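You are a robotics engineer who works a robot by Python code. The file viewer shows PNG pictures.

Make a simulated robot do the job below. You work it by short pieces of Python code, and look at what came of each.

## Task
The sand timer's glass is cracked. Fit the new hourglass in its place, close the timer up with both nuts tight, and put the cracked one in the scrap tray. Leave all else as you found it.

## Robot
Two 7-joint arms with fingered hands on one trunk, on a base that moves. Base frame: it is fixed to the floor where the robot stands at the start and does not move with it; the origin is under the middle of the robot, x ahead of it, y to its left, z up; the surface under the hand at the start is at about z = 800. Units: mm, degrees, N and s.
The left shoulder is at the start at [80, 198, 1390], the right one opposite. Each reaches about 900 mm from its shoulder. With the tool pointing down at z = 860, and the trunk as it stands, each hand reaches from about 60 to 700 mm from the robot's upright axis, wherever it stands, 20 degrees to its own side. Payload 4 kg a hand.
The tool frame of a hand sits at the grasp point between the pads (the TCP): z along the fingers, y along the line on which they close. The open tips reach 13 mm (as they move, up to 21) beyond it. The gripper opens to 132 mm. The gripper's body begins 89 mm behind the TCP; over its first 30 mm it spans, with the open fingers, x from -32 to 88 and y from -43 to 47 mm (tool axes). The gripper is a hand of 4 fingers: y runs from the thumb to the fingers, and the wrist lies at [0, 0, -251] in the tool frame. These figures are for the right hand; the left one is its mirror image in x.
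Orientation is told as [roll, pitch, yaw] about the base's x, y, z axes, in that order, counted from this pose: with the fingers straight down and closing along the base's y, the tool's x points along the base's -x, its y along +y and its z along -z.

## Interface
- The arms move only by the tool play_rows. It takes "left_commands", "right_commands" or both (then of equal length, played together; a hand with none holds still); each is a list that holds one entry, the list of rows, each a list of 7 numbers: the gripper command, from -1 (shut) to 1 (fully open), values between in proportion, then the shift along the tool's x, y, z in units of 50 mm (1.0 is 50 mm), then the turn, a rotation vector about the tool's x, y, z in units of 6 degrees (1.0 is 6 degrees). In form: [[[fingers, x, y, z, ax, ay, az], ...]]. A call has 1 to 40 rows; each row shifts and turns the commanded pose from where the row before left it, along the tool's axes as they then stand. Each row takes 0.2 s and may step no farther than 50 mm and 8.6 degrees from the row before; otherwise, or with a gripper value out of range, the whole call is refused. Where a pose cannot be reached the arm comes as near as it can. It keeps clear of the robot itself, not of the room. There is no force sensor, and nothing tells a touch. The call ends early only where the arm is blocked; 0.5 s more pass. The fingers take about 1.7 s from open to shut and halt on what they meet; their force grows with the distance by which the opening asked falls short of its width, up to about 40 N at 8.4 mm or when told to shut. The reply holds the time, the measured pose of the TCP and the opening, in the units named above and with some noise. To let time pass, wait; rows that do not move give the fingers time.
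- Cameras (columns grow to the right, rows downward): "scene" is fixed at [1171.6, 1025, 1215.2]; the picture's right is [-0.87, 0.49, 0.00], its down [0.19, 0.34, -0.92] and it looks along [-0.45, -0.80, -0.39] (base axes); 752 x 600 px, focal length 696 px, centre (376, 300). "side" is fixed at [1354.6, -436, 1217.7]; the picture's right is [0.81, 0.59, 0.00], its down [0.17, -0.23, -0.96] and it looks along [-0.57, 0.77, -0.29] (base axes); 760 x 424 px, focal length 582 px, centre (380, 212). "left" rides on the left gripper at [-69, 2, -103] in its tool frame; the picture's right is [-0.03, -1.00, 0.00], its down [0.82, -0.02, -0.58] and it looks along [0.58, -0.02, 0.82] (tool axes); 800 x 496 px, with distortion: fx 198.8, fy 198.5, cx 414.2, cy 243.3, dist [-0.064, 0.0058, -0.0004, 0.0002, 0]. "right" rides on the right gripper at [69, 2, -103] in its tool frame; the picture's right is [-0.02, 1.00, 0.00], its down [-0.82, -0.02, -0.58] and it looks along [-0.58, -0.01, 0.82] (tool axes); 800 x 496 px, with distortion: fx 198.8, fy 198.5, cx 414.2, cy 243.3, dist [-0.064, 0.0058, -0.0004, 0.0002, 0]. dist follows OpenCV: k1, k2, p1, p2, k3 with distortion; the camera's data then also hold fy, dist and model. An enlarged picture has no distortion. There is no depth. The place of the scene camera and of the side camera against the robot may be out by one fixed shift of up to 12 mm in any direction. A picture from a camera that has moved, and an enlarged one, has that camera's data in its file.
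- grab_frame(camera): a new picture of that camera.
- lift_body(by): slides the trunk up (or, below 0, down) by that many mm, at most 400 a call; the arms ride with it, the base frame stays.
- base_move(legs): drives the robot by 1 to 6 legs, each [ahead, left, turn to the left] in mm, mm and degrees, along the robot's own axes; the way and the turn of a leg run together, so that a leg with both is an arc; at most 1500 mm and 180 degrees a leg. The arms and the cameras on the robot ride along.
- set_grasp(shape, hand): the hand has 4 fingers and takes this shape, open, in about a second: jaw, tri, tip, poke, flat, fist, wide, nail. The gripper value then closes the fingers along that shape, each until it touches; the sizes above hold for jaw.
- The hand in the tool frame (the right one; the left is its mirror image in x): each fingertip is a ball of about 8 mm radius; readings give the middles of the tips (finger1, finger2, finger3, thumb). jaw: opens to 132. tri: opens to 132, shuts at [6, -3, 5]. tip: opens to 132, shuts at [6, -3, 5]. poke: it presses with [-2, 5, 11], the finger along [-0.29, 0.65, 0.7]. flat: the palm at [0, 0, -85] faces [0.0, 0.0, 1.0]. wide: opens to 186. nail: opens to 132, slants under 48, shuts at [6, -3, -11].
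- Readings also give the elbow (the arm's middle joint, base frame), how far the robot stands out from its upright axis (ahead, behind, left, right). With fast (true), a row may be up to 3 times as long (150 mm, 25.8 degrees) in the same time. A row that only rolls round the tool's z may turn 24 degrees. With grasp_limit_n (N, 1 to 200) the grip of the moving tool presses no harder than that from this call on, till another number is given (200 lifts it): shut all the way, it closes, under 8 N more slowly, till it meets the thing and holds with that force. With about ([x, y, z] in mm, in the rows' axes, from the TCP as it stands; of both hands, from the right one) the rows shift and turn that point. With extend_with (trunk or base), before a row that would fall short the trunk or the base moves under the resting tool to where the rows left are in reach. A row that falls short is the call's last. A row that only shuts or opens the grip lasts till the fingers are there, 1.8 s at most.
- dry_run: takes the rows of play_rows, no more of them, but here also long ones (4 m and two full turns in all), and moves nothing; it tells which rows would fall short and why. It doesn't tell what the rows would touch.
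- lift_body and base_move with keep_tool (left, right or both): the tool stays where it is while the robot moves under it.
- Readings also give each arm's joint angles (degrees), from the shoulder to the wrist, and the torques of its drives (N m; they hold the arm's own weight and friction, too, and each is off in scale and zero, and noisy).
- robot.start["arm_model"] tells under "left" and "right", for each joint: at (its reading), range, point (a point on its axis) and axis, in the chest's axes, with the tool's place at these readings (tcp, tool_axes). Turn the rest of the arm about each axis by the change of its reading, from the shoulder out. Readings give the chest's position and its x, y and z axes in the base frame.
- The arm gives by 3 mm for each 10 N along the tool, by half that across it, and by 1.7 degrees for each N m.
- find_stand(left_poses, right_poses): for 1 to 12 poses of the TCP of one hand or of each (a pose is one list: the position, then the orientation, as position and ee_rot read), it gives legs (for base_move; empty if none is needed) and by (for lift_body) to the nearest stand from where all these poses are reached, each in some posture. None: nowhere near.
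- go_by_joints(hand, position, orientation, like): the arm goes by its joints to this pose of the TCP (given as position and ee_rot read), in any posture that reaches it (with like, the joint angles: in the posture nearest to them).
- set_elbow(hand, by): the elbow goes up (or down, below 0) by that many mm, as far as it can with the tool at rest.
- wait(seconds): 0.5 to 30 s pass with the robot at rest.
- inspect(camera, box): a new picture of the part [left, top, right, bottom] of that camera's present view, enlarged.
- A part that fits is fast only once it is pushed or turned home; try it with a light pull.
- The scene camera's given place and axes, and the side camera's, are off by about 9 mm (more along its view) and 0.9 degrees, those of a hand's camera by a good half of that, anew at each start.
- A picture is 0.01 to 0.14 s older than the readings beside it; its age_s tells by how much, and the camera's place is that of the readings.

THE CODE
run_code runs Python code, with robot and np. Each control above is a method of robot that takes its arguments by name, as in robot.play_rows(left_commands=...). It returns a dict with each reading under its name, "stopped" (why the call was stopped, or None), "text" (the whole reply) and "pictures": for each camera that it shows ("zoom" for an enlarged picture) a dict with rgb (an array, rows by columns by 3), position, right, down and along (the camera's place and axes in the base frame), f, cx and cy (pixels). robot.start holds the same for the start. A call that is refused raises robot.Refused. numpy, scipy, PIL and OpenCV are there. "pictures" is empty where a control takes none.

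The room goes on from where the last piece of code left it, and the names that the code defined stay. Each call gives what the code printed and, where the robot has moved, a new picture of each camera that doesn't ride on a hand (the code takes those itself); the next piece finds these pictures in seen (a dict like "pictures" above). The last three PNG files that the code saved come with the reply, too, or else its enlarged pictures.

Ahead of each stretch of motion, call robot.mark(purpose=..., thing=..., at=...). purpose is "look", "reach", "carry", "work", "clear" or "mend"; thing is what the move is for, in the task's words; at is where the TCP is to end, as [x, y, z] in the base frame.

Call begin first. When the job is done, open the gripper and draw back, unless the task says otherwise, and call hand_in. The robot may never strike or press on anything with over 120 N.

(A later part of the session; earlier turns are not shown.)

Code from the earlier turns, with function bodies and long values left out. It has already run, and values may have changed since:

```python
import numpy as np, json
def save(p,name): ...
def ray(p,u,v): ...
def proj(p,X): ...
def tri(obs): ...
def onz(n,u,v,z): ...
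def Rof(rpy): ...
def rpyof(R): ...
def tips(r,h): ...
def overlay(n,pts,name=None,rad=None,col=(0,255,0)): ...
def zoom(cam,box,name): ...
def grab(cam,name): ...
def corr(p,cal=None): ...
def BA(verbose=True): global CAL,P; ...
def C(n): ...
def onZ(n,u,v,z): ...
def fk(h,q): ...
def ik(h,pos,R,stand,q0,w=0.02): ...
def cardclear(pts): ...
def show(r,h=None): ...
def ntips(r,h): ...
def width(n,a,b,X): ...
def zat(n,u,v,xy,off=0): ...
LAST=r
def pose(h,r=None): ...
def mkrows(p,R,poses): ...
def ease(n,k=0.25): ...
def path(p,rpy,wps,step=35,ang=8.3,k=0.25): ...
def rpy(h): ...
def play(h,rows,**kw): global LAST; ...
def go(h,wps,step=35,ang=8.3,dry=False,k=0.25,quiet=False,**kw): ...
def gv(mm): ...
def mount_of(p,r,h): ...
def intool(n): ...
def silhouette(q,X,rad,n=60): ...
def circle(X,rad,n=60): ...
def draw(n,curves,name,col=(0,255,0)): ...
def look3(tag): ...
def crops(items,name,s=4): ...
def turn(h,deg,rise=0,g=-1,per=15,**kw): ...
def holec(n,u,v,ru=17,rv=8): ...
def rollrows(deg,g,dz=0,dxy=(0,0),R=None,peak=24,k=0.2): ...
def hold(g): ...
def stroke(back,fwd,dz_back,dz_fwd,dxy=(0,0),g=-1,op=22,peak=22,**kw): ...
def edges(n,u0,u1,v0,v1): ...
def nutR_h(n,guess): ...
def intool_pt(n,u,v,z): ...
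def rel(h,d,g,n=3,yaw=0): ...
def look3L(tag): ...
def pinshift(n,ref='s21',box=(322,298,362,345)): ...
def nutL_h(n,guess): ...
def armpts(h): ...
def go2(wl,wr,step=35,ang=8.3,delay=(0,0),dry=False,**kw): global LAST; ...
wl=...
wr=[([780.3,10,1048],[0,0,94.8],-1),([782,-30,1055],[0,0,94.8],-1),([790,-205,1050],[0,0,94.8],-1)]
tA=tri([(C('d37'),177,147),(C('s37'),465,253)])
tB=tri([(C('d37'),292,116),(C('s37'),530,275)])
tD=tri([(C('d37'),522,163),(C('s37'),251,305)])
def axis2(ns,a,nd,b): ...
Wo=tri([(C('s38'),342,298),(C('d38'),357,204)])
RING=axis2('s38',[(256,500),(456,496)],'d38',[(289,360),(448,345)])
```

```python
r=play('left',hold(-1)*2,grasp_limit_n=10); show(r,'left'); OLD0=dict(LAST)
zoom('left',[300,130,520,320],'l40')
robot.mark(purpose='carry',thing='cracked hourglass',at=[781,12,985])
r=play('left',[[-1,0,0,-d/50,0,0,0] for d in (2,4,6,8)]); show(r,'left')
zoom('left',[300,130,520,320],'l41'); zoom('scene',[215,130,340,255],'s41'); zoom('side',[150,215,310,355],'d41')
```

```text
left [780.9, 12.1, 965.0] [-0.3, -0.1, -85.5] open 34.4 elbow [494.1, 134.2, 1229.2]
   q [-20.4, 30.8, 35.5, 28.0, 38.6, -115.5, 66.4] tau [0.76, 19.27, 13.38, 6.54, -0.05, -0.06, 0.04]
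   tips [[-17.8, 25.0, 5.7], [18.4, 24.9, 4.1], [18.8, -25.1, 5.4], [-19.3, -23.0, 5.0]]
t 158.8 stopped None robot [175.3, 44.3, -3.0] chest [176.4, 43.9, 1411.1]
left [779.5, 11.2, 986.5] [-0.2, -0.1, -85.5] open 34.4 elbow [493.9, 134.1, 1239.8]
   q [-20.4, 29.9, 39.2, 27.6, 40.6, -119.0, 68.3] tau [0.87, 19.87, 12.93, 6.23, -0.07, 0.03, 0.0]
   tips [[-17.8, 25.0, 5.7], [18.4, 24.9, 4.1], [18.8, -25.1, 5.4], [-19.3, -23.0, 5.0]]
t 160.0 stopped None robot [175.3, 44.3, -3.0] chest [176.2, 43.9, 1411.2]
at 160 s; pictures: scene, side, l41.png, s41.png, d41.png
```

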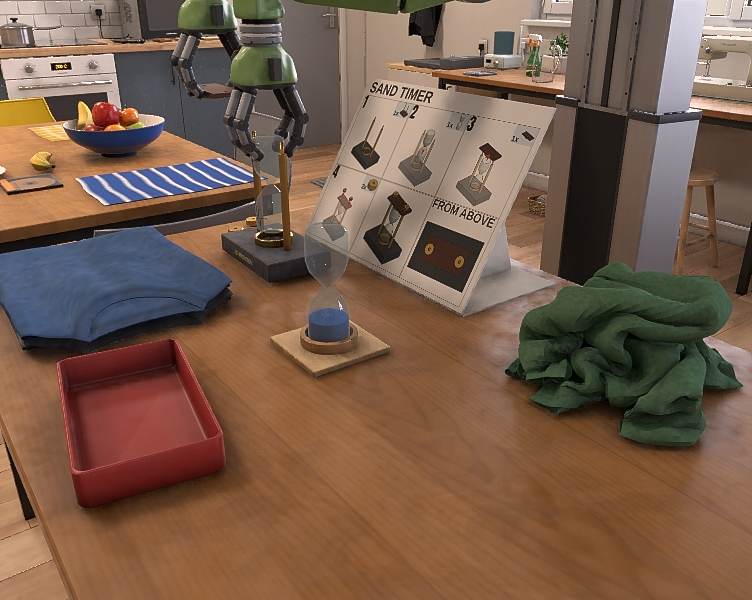

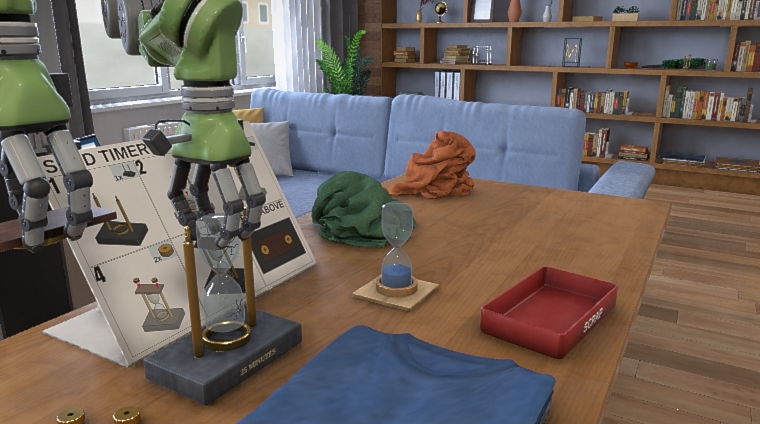

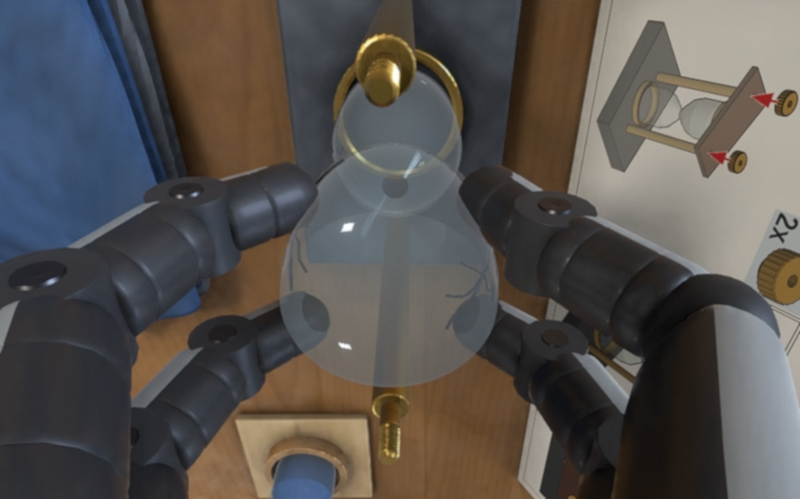

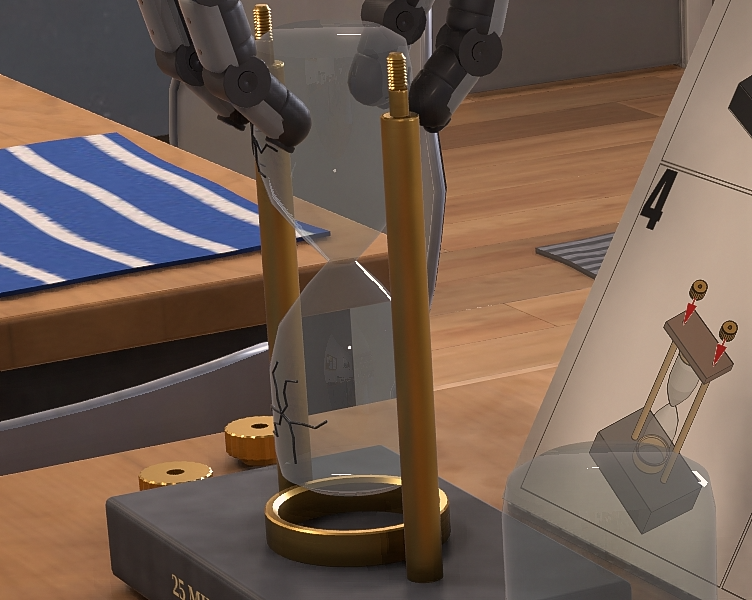

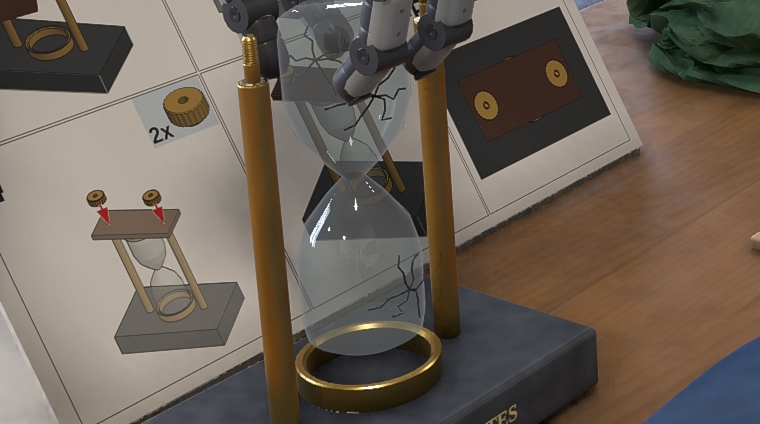

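```python
w=[([780.3,11.3,1135],[0,0,-85.3],-1),([781,25,1158],[0,0,-85.3],-1),([788,110,1158],[0,0,-85.3],-1),([798,185,1100],[0,0,-85.3],-1),([800,200,1030],[0,0,-85.3],-1),([800,200,940],[0,0,-85.3],-1)]
p,R=pose('left'); rows=mkrows(p,R,path(p,rpy('left'),w,28)); t=robot.dry_run(left_commands=[rows])['text']; print(len(rows),t)
if 'every row' in t:
    robot.mark(purpose='carry',thing='cracked hourglass',at=[800,200,933])
    r=play('left',rows); show(r,'left'); print(cardclear(armpts('left')))
    zoom('left',[300,130,520,320],'l42'); zoom('scene',[240,165,385,320],'s42'); zoom('side',[250,200,410,335],'d42')
```

```text
23 every row is in reach
left fingertips at the last pose, as now bent (base frame): [[826.0, 184.0, 934.0], [823.0, 220.0, 934.0], [773.0, 216.0, 934.0], [778.0, 179.0, 934.0]]
left [799.7, 201.3, 938.8] [0.0, 0.1, -85.2] open 33.4 elbow [488.5, 219.9, 1210.5]
   q [-0.8, 21.9, 40.6, 31.0, 37.7, -114.4, 46.6] tau [0.71, 18.5, 12.59, 6.16, -0.14, 0.09, -0.01]
   tips [[-18.7, 23.9, 4.8], [18.4, 24.9, 4.1], [18.8, -25.1, 5.4], [-19.3, -23.0, 5.0]]
t 165.8 stopped None robot [175.3, 44.3, -3.0] chest [175.8, 43.1, 1410.7]
133.73195309635136
at 166 s; pictures: scene, side, l42.png, s42.png, d42.png
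```

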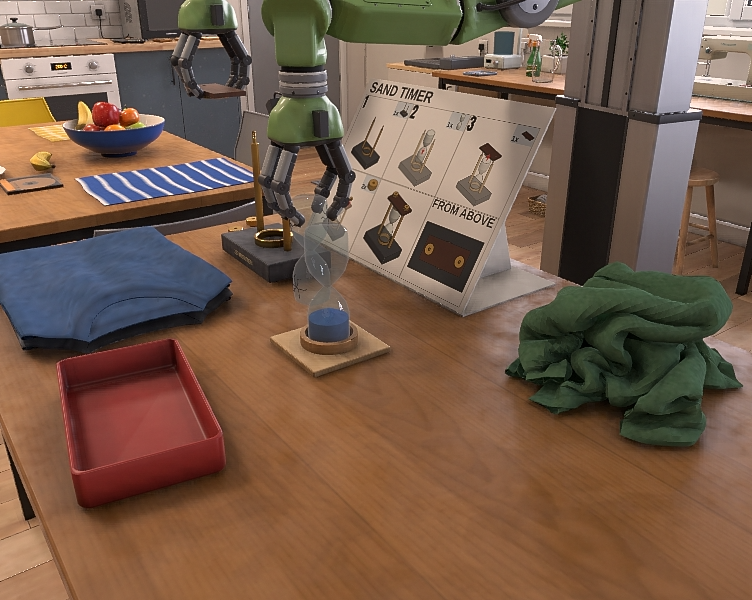

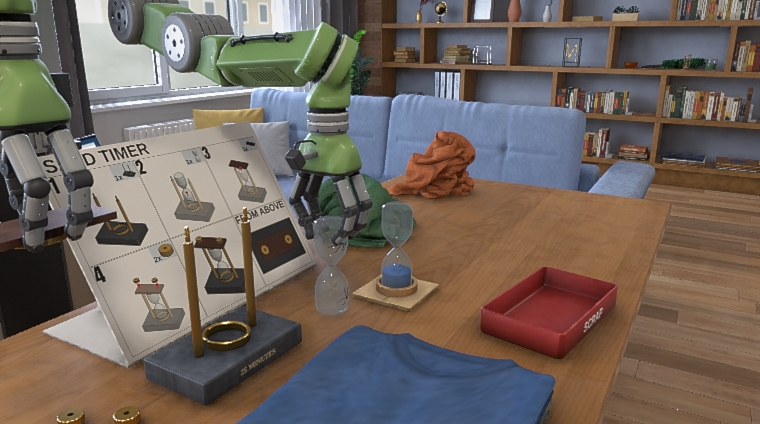

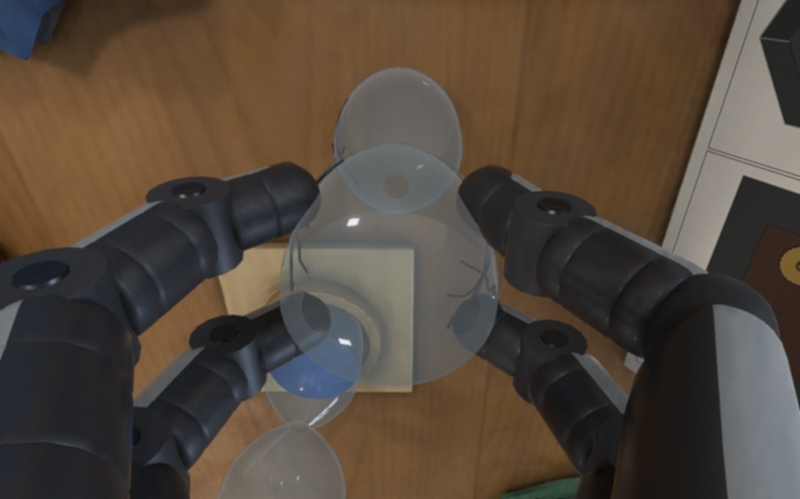

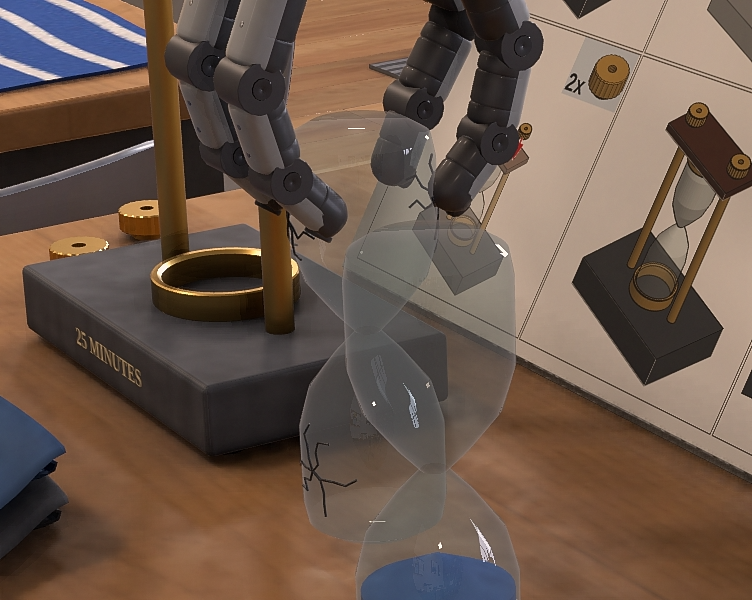

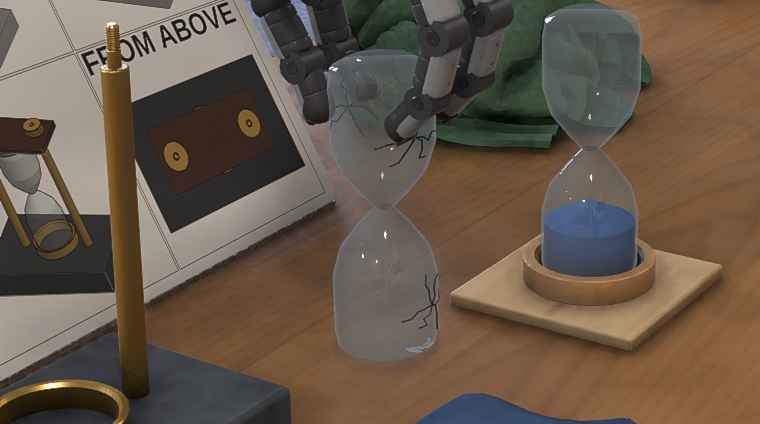

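```python
W=tri([(C('s42'),367,331),(C('d42'),384,206)]); print(W)
dz=W[0][2]-876.0+0.4; print(dz)
assert 2<dz<10
r=play('left',rel('left',[0,0,dz],-1,4)); show(r,'left')
zoom('side',[250,200,410,335],'d43')
robot.mark(purpose='clear',thing='cracked hourglass',at=[800,201,933])
r=play('left',hold(gv(62))); show(r,'left')
zoom('left',[300,130,520,320],'l44'); zoom('scene',[240,165,385,320],'s44'); zoom('side',[250,200,410,335],'d44')
```

```text
(array([799.9, 200.7, 882.4]), [0.3, 0.3])
6.799999999999978
left [800.3, 199.9, 933.2] [0.0, 0.1, -85.2] open 33.5 elbow [488.9, 220.5, 1209.6]
   q [-0.8, 22.3, 39.5, 30.9, 37.1, -113.1, 46.0] tau [0.87, 17.42, 13.12, 6.77, -0.11, -0.04, 0.01]
   tips [[-18.7, 23.9, 4.8], [18.4, 24.9, 4.1], [18.8, -25.1, 5.4], [-19.3, -23.0, 5.0]]
t 167.1 stopped None robot [175.3, 44.3, -3.0] chest [175.9, 43.1, 1410.7]
left [800.2, 199.9, 933.4] [0.0, 0.1, -85.2] open 61.8 elbow [488.9, 220.5, 1209.6]
   q [-0.8, 22.2, 39.6, 30.9, 37.1, -113.2, 46.0] tau [1.09, 17.83, 12.26, 6.16, -0.07, 0.02, 0.0]
   tips [[-18.6, 39.2, 5.4], [18.0, 39.4, 4.8], [18.5, -39.6, 5.9], [-18.4, -39.3, 5.3]]
t 168.5 stopped None robot [175.3, 44.3, -3.0] chest [175.7, 43.1, 1410.7]
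at 169 s; pictures: scene, side, l44.png, s44.png, d44.png
```

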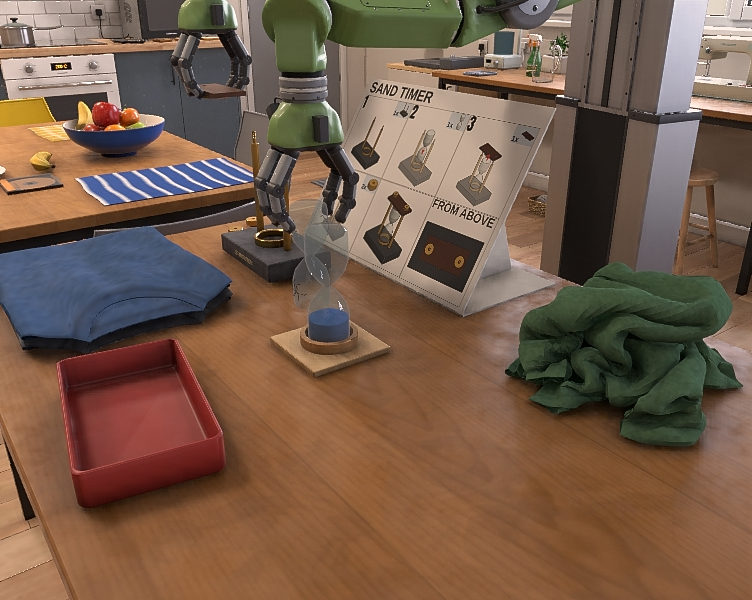

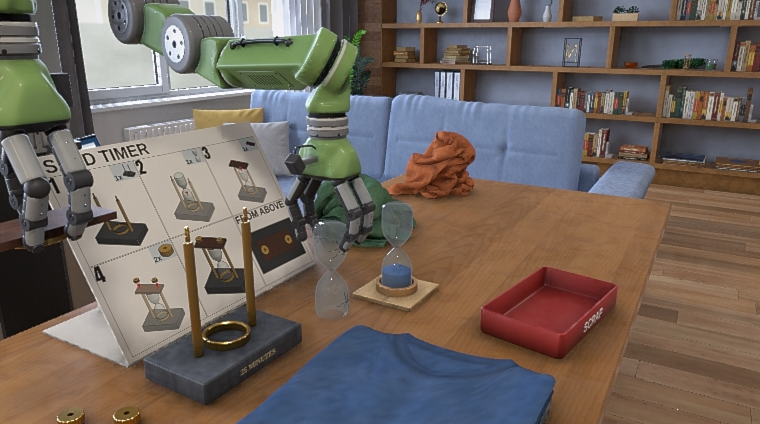

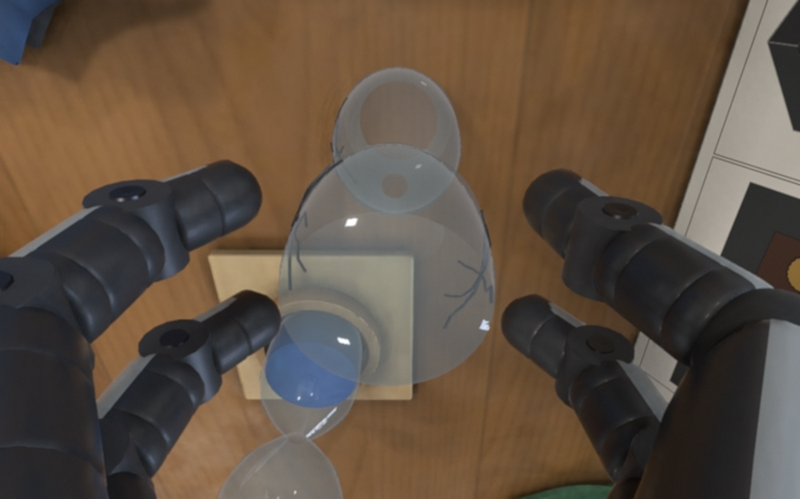

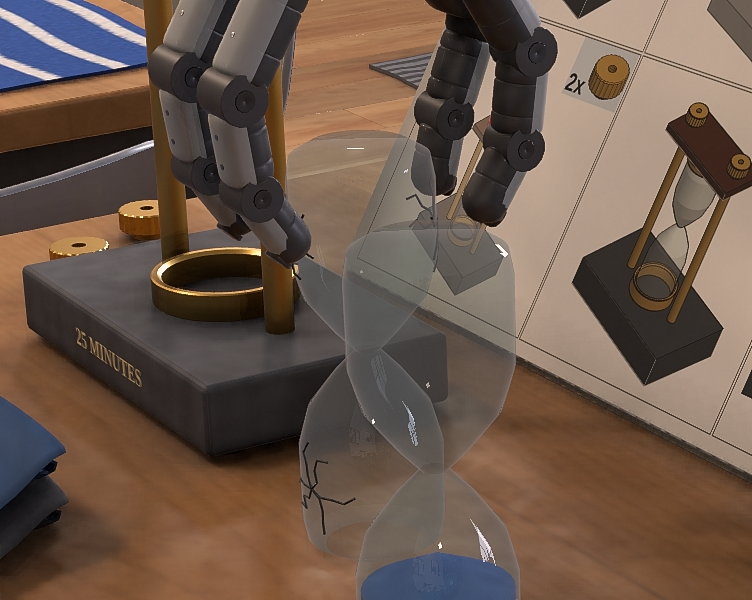

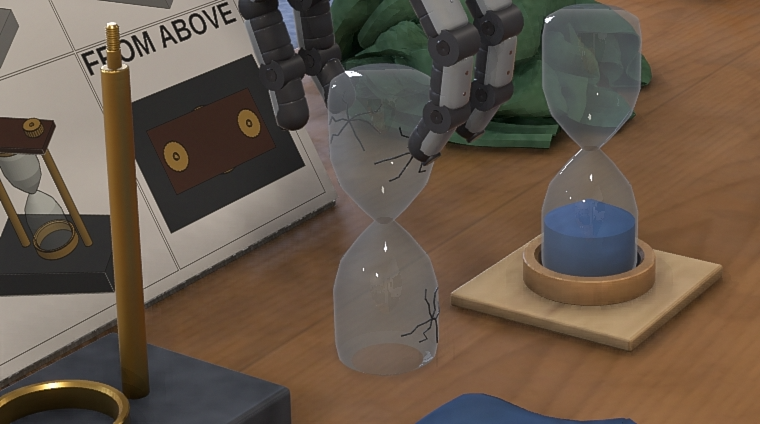

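```python
OLDPOS=tri([(C('s44'),366,351),(C('d44'),384,220)]); Wn=tri([(C('s44'),434,470),(C('d44'),590,148)]); print(OLDPOS,Wn,P['waistN'])
gx,gy=(Wn[0][:2]+P['waistN'][:2])/2
robot.mark(purpose='reach',thing='new hourglass',at=[gx,gy,940])
go('left',[([800.2,200,978],[0,0,-85.3],gv(62)),([804,215,995],[0,0,-85.3],gv(62)),([gx-4,gy-15,1002],[0,0,-85.3],gv(62)),([gx,gy,985],[0,0,-85.3],gv(62)),([gx,gy,940],[0,0,-85.3],gv(62))],step=22)
zoom('left',[300,130,520,320],'l45'); zoom('scene',[255,195,400,365],'s45'); zoom('side',[320,180,480,315],'d45')
```

```text
(array([800.3, 200.3, 875. ]), [0.5, 0.5]) (array([834.7, 327.5, 883.1]), [0.4, 0.4]) [834.7559451  327.35394084 883.00565459]
left [833.7, 328.0, 937.4] [0.0, 0.1, -85.2] open 61.9 elbow [531.7, 280.6, 1243.6]
   q [12.2, 39.2, 24.7, 22.9, 32.9, -104.7, 28.7] tau [1.01, 20.01, 12.41, 6.46, -0.09, -0.02, 0.06]
   tips [[-18.6, 39.2, 5.4], [18.0, 39.4, 4.8], [18.5, -39.6, 5.9], [-18.4, -39.3, 5.3]]
t 171.9 stopped None robot [175.3, 44.3, -3.0] chest [175.5, 44.3, 1416.2]
at 172 s; pictures: scene, side, l45.png, s45.png, d45.png
```

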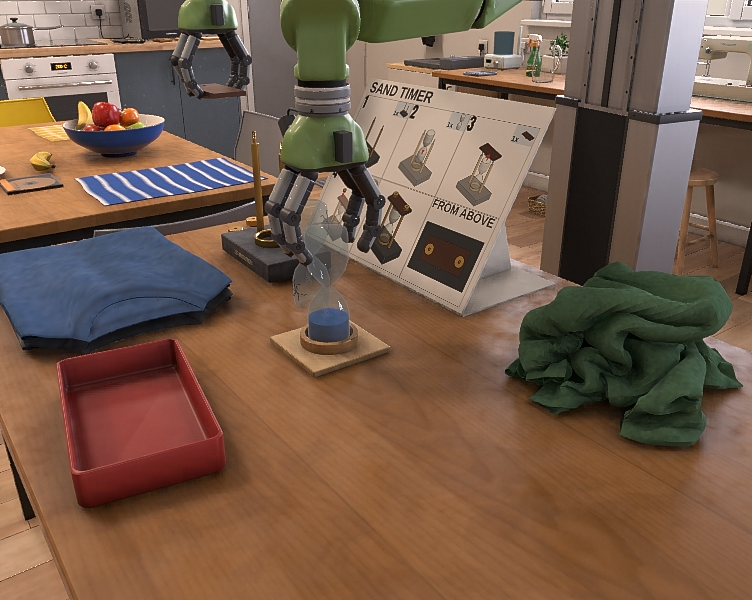

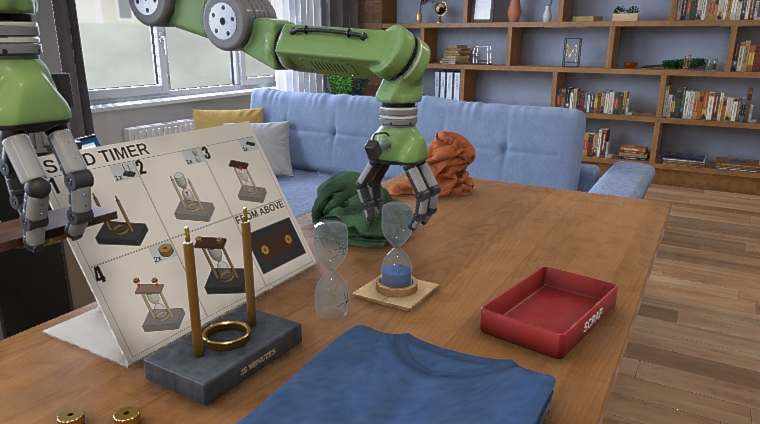

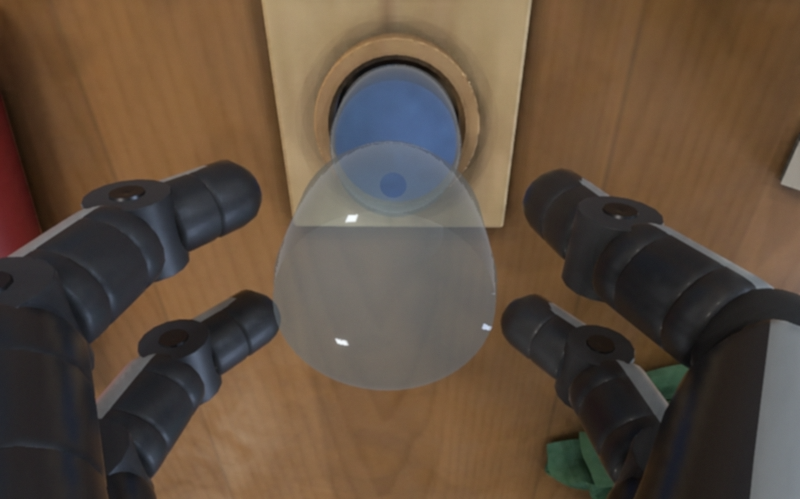

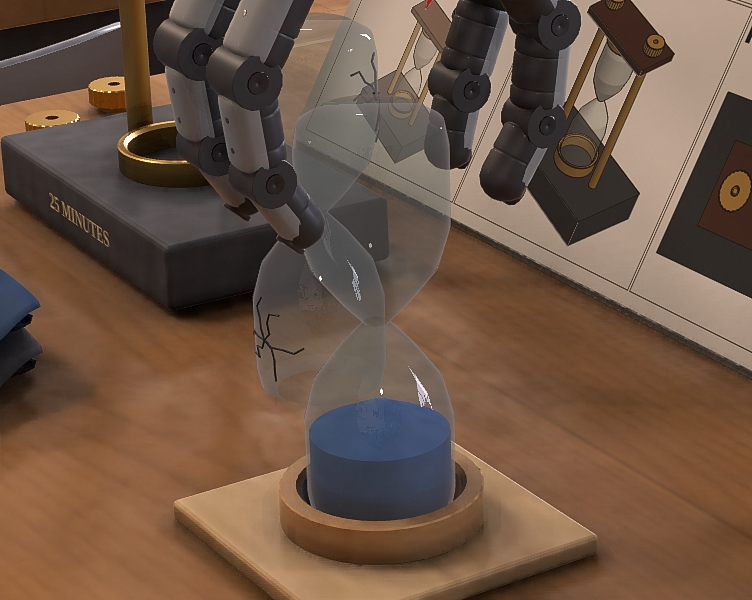

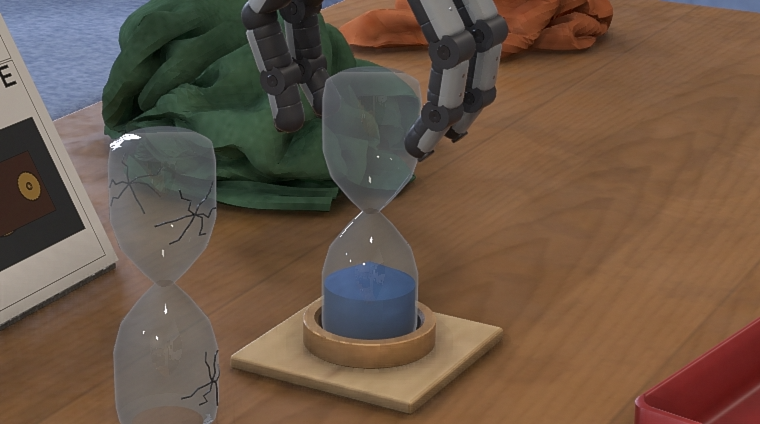

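```python
r=play('left',[[gv(52),-0.9/50,0.9/50,-1.5/50,0,0,0]]+hold(-1)*2,grasp_limit_n=12); show(r,'left')
zoom('left',[300,130,520,320],'l46')
robot.mark(purpose='carry',thing='new hourglass',at=[835,327,965])
r=play('left',[[-1,0,0,-d/50,0,0,0] for d in (2,4,8,12)]); show(r,'left')
zoom('left',[300,130,520,320],'l47'); zoom('scene',[255,180,400,365],'s47'); zoom('side',[320,165,480,315],'d47')
```

```text
left [835.6, 326.8, 939.8] [0.0, 0.1, -85.2] open 35.1 elbow [531.3, 281.3, 1246.0]
   q [12.1, 39.1, 25.1, 22.8, 33.1, -105.0, 29.1] tau [0.92, 21.38, 12.74, 6.53, -0.1, 0.05, -0.03]
   tips [[-18.7, 23.9, 5.6], [17.9, 23.7, 5.1], [16.8, -24.9, 4.6], [-18.3, -23.8, 3.5]]
t 174.9 stopped None robot [175.3, 44.3, -3.0] chest [175.8, 44.4, 1416.2]
left [834.5, 326.6, 965.2] [0.0, 0.1, -85.2] open 34.9 elbow [528.7, 279.5, 1253.4]
   q [12.1, 36.7, 31.1, 23.0, 35.7, -110.4, 31.7] tau [0.76, 21.51, 13.33, 6.32, -0.08, 0.03, 0.02]
   tips [[-18.7, 23.9, 5.6], [17.9, 23.7, 5.1], [16.8, -24.9, 4.6], [-18.7, -23.1, 4.6]]
t 176.3 stopped None robot [175.3, 44.2, -3.0] chest [175.7, 44.4, 1416.2]
at 176 s; pictures: scene, side, l47.png, s47.png, d47.png
```

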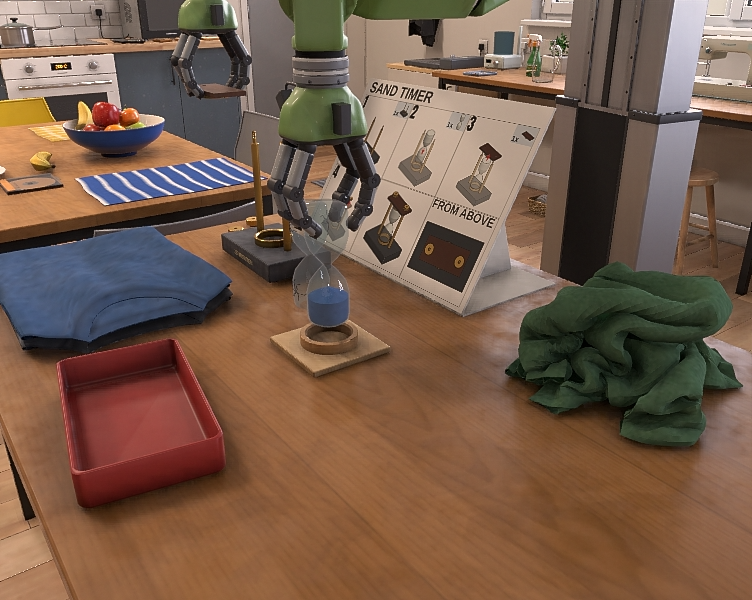

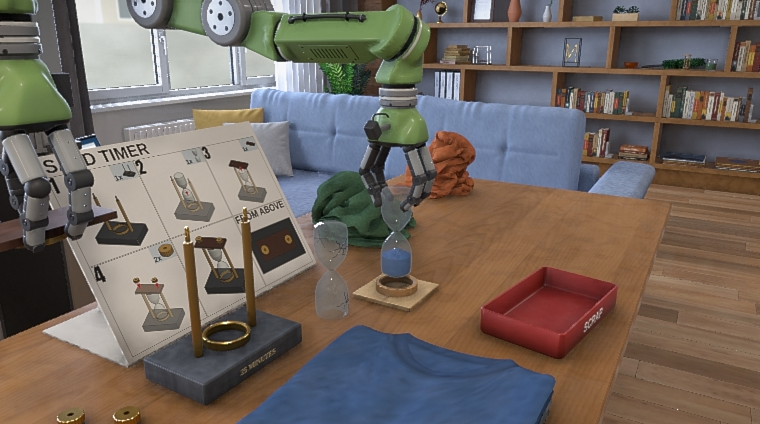

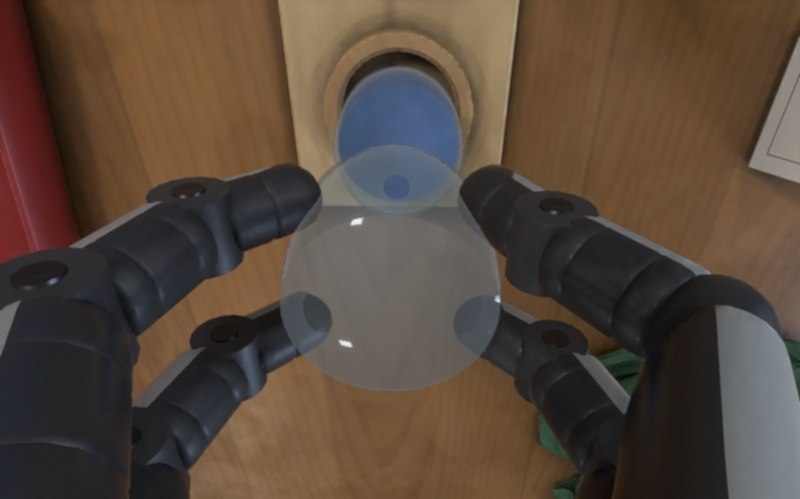

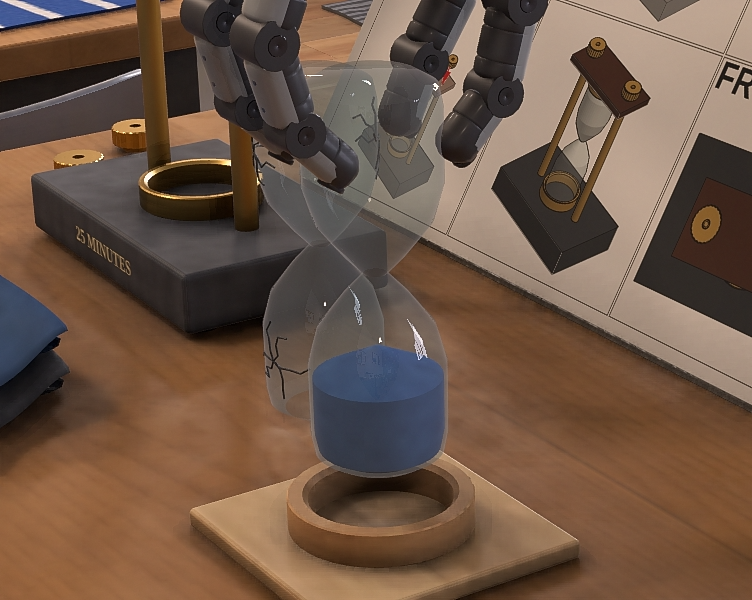

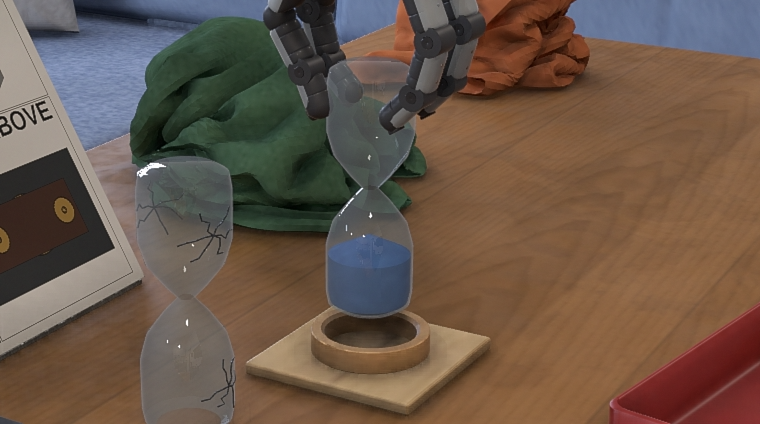

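```python
w=[([833,325,1075],[0,0,-85.3],-1),([820,285,1125],[0,0,-85.3],-1),([792,130,1158],[0,0,-85.3],-1),([781.5,22,1160],[0,0,-85.3],-1),([780.4,11.2,1140],[0,0,-85.3],-1),([780.4,11.2,1060],[0,0,-85.3],-1)]
p,R=pose('left'); rows=mkrows(p,R,path(p,rpy('left'),w,28,k=0.3)); 
w2=w+[([780.4,11.2,986],[0,0,-85.3],-1)]; rows=mkrows(p,R,path(p,rpy('left'),w2,26,k=0.3))
t=robot.dry_run(left_commands=[rows])['text']; print(len(rows),t)
if 'every row' in t:
    robot.mark(purpose='carry',thing='new hourglass',at=[780,11,965])
    r=play('left',rows); show(r,'left')
    zoom('left',[300,130,520,320],'l48'); zoom('scene',[215,160,340,260],'s48'); zoom('side',[160,275,290,360],'d48')
```

```text
31 every row is in reach
left fingertips at the last pose, as now bent (base frame): [[806.0, -5.0, 983.0], [803.0, 31.0, 983.0], [754.0, 27.0, 983.0], [759.0, -9.0, 983.0]]
left [782.6, 10.7, 987.5] [-0.1, -0.2, -85.1] open 34.3 elbow [494.9, 135.4, 1252.6]
   q [-20.3, 29.8, 44.3, 20.1, 38.6, -115.4, 66.6] tau [0.88, 19.66, 13.71, 6.92, -0.01, 0.0, 0.03]
   tips [[-18.7, 23.9, 5.6], [17.9, 23.7, 5.1], [16.8, -24.9, 4.6], [-18.1, -22.8, 4.7]]
t 183.6 stopped None robot [175.3, 44.3, -3.0] chest [176.3, 42.0, 1410.6]
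at 184 s; pictures: scene, side, l48.png, s48.png, d48.png
```

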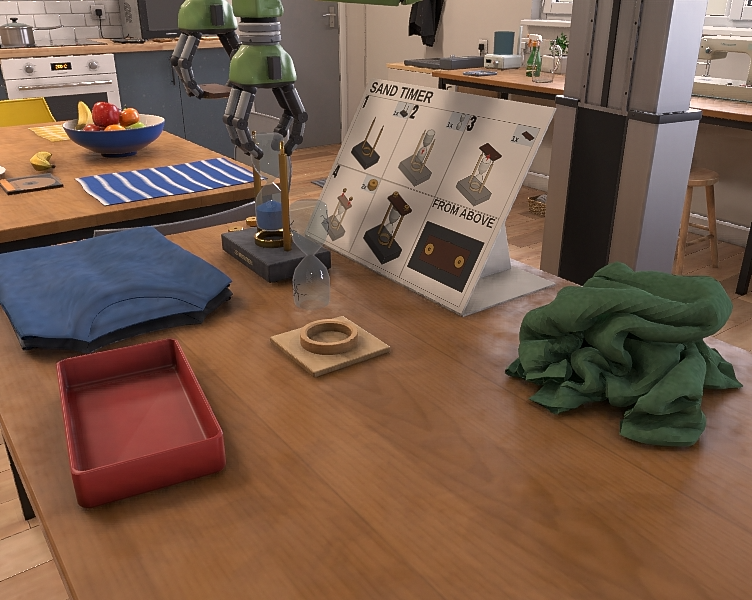

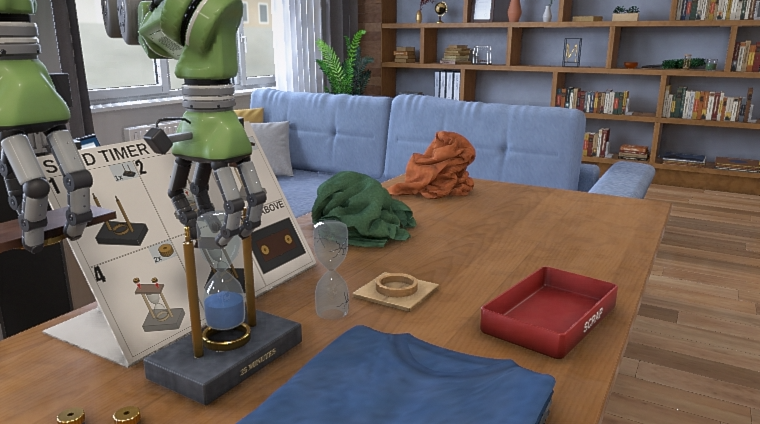

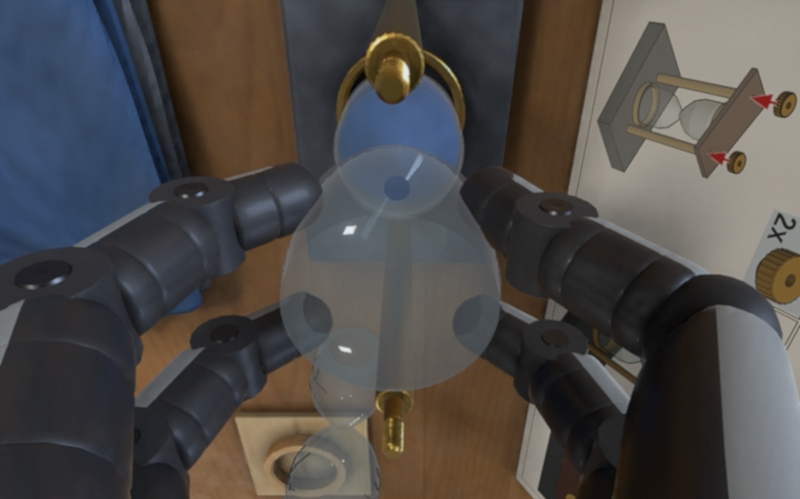

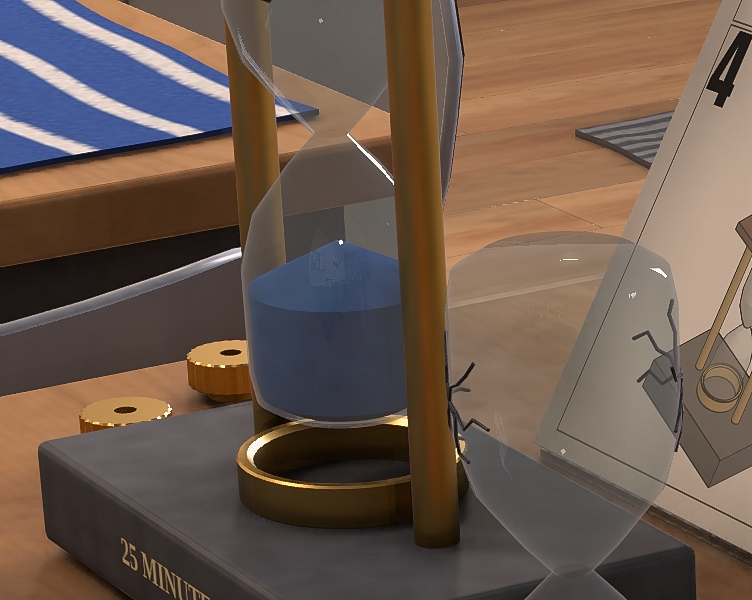

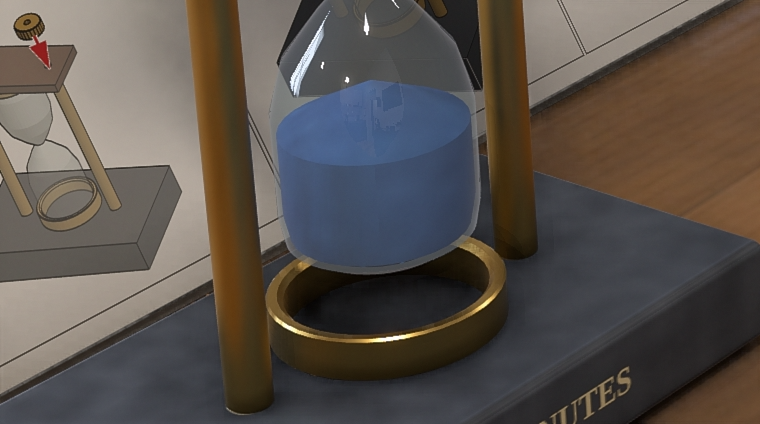

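```python
apex=tri([(C('s48'),343,240),(C('d48'),373,80)]); print('apex',apex)
def one_edge(n,u,v,rad,side):
    o,d=ray(C(n),u,v); h=d[:2]/np.linalg.norm(d[:2]); nrm=np.array([h[1],-h[0]]); return nrm, nrm@o[:2]+side*rad
# left silhouette in scene, both in side
n1,c1=one_edge('s48',246,345,25.85,1); n2,c2=one_edge('d48',277,190,25.85,1); n3,c3=one_edge('d48',480,180,25.85,-1)
print('foot',np.linalg.solve([n1,(n2+n3)/2],[c1,(c2+c3)/2]))
n1,c1=one_edge('s48',237,458,31,1); n2,c2=one_edge('d48',266,298,31,1); n3,c3=one_edge('d48',507,277,31,-1)
print('ring',np.linalg.solve([n1,(n2+n3)/2],[c1,(c2+c3)/2]))
for n in ('s48','d48'):
    draw(n,[proj(C(n),circle([780.4,11.2,844.4],31)),proj(C(n),circle([780.4,11.2,844.4],27)),proj(C(n),circle([apex[0][0],apex[0][1],864],25.85)),proj(C(n),circle([apex[0][0],apex[0][1],854.5],22))],n+'o.png')
```

```text
apex (array([779.8,  11.9, 903.5]), [0.3, 0.3])
foot [780.79332817  10.70259068]
ring [780.4189452   11.05833848]
at 184 s; pictures: s48o.png, d48o.png
```

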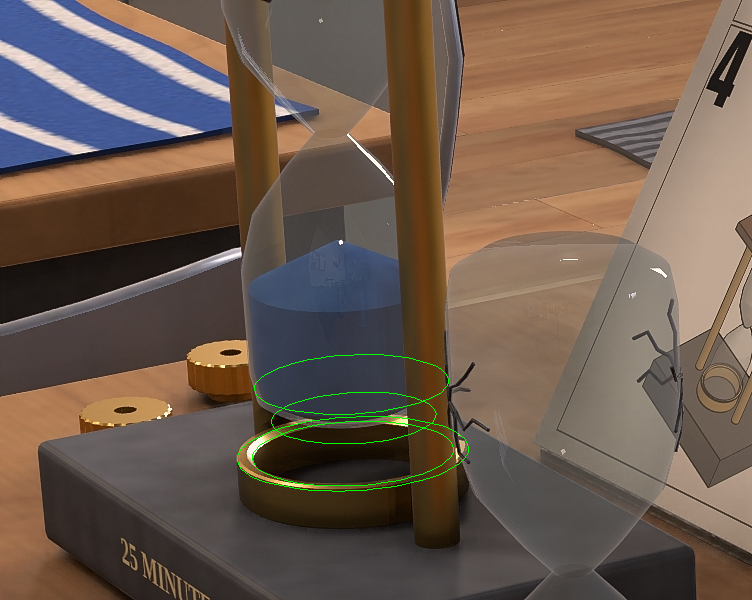

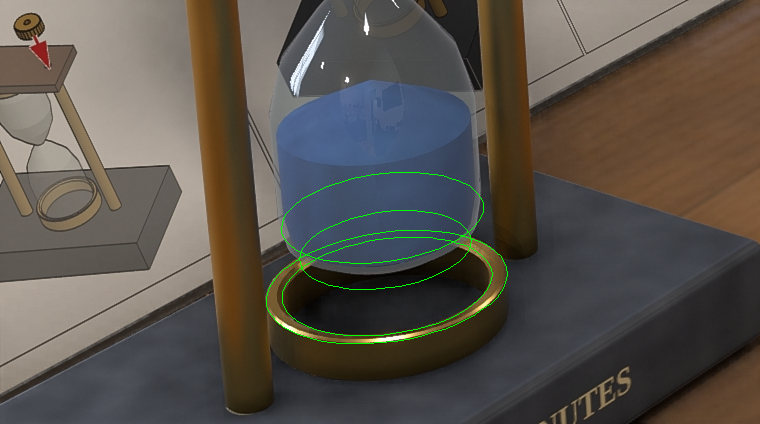

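```python
zw=zat('s48',331,135,[780.8,10.8]); print(zw); dz=zw-908.5+0.3
assert 18<dz<28
p,R=pose('left'); d=R.T@np.array([-0.6,0.4,0])
rows=[[-1,d[0]/50,d[1]/50,3/50,0,0,0]]+[[-1,0,0,x*(dz-3)/50,0,0,0] for x in (0.22,0.22,0.2,0.16,0.11,0.06,0.03)]
r=play('left',rows); show(r,'left')
zoom('left',[300,130,520,320],'l49'); zoom('scene',[215,160,340,260],'s49'); zoom('side',[160,275,290,360],'d49')
```

```text
932.0
left [779.5, 11.1, 963.9] [-0.1, -0.2, -85.1] open 34.2 elbow [497.5, 132.9, 1248.5]
   q [-20.4, 30.5, 40.5, 20.4, 36.5, -111.3, 64.5] tau [1.2, 19.76, 13.55, 6.87, -0.05, -0.05, 0.02]
   tips [[-18.7, 23.9, 5.6], [17.9, 23.7, 5.1], [16.8, -24.9, 4.6], [-18.1, -22.8, 4.7]]
t 185.7 stopped None robot [175.3, 44.3, -3.0] chest [176.3, 42.0, 1410.6]
at 186 s; pictures: scene, side, l49.png, s49.png, d49.png
```

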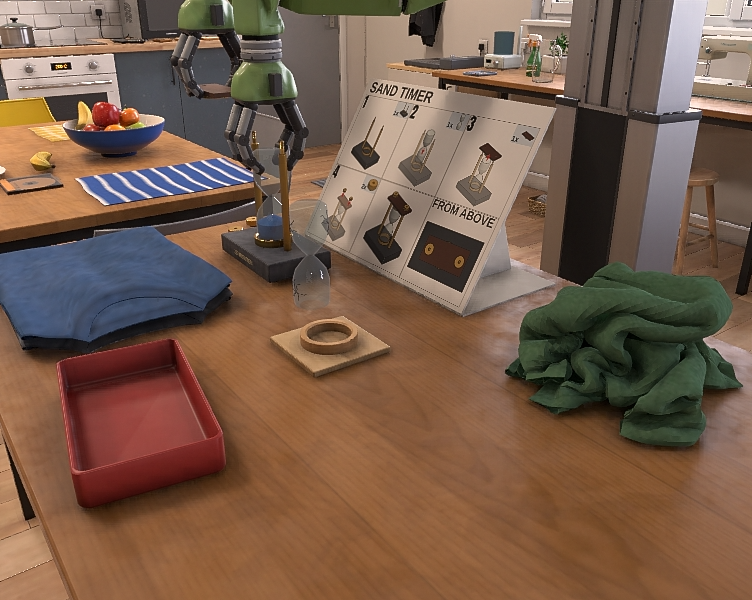

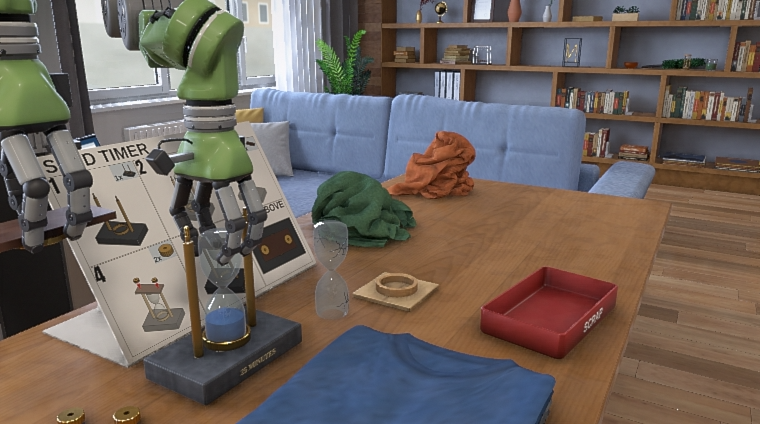

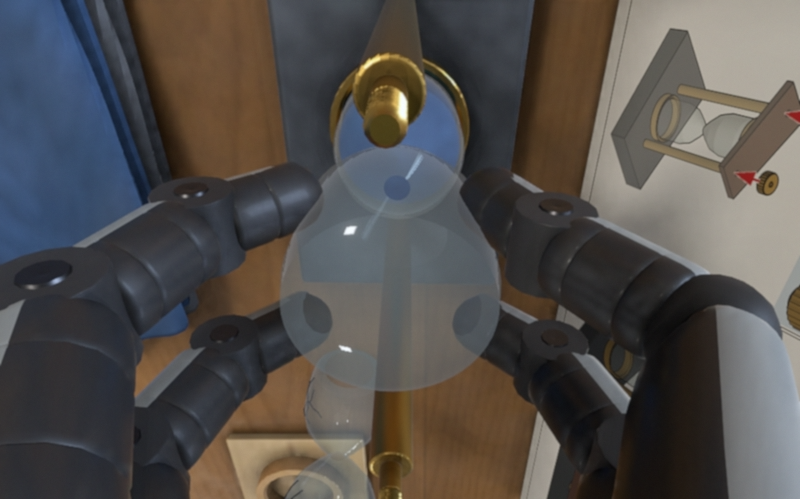

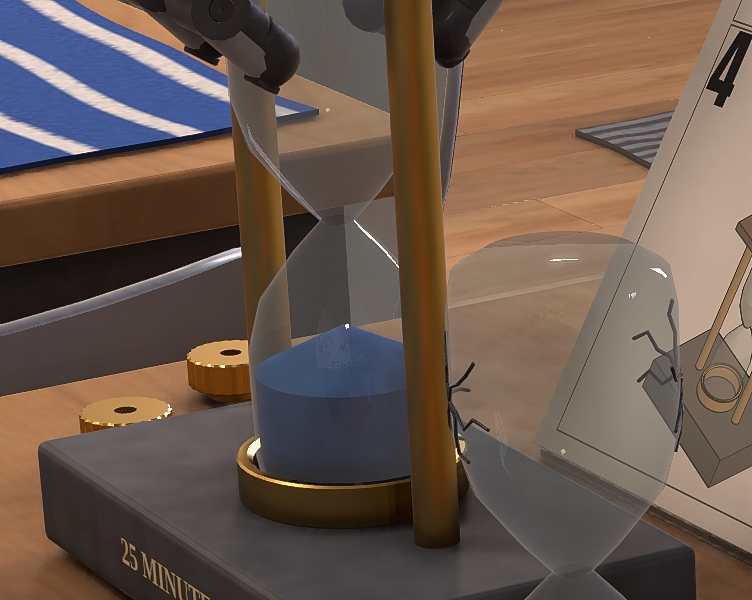

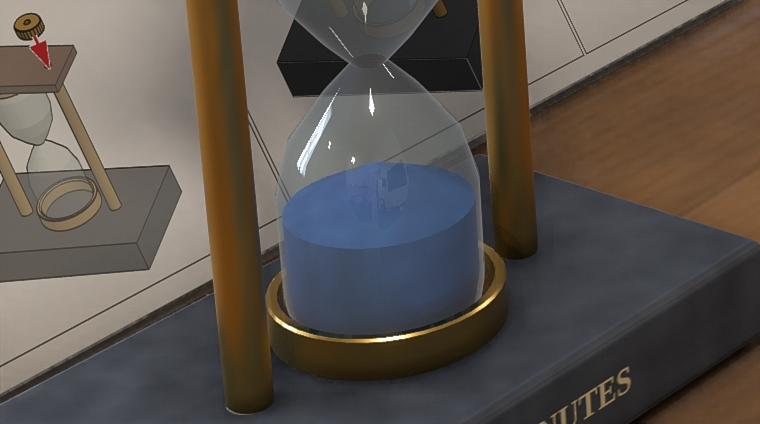

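```python
print(tri([(C('s49'),336,220),(C('d49'),369,61)]))
robot.mark(purpose='clear',thing='new hourglass',at=[765,297,1000])
r=play('left',hold(gv(60))); show(r,'left')
zoom('side',[150,215,310,355],'d50')
TH=56
wl=[([780,11,1030],[0,0,-85.3],gv(60)),([780,40,1060],[0,-4,-85],gv(70)),([775,200,1050],[0,-35,-76],gv(84)),([765,297,1000],[0,-TH,-70],gv(84))]
wr=[([783,-60,1058],[0,0,94.9],-1),([780.3,5,1050],[0,0,94.9],-1),([780.3,10.3,1030],[0,0,94.9],-1)]
go2(wl,wr,delay=(0,12),step=30,dry=True)
stand=list(LAST['chest position'])+[-3]
for pos,a in (([765,297,1000],-70),([799,204,927],-70)):
    q,e,pts=ik('left',np.array(pos),Rof([0,-TH,a]),stand,np.array(LAST['left_joint angles'])); print(pos,q.round(),round(e,1),'elbow',pts[3].round(),'clear',round(cardclear(pts)))
```

```text
(array([780.7,  10.7, 909.2]), [0.1, 0.1])
left [779.2, 11.2, 964.0] [-0.1, -0.2, -85.1] open 59.8 elbow [495.9, 133.8, 1245.6]
   q [-20.3, 30.4, 40.6, 20.4, 36.5, -111.3, 64.5] tau [1.03, 19.21, 12.72, 6.24, -0.04, -0.01, 0.01]
   tips [[-18.9, 38.1, 4.6], [18.4, 37.1, 5.5], [17.5, -38.0, 5.4], [-19.2, -37.6, 4.9]]
t 187.1 stopped None robot [175.3, 44.3, -3.0] chest [176.0, 42.0, 1410.6]
22 every row is in reach
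left fingertips at the last pose, as now bent (base frame): [[807.0, 297.0, 1013.0], [800.0, 316.0, 983.0], [729.0, 290.0, 983.0], [736.0, 271.0, 1013.0]]
right fingertips at the last pose, as now bent (base frame): [[746.0, -10.0, 1025.0], [743.0, 26.0, 1025.0], [811.0, 32.0, 1025.0], [814.0, -4.0, 1025.0]]
[765, 297, 1000] [  34.   13.   47.   27.   96. -120.   32.] 0.0 elbow [ 434.  337. 1194.] clear 109
[799, 204, 927] [ 23.  18.  38.  19.  87. -97.  16.] 0.0 elbow [ 461.  304. 1186.] clear 76
at 187 s; pictures: scene, side, d50.png
```

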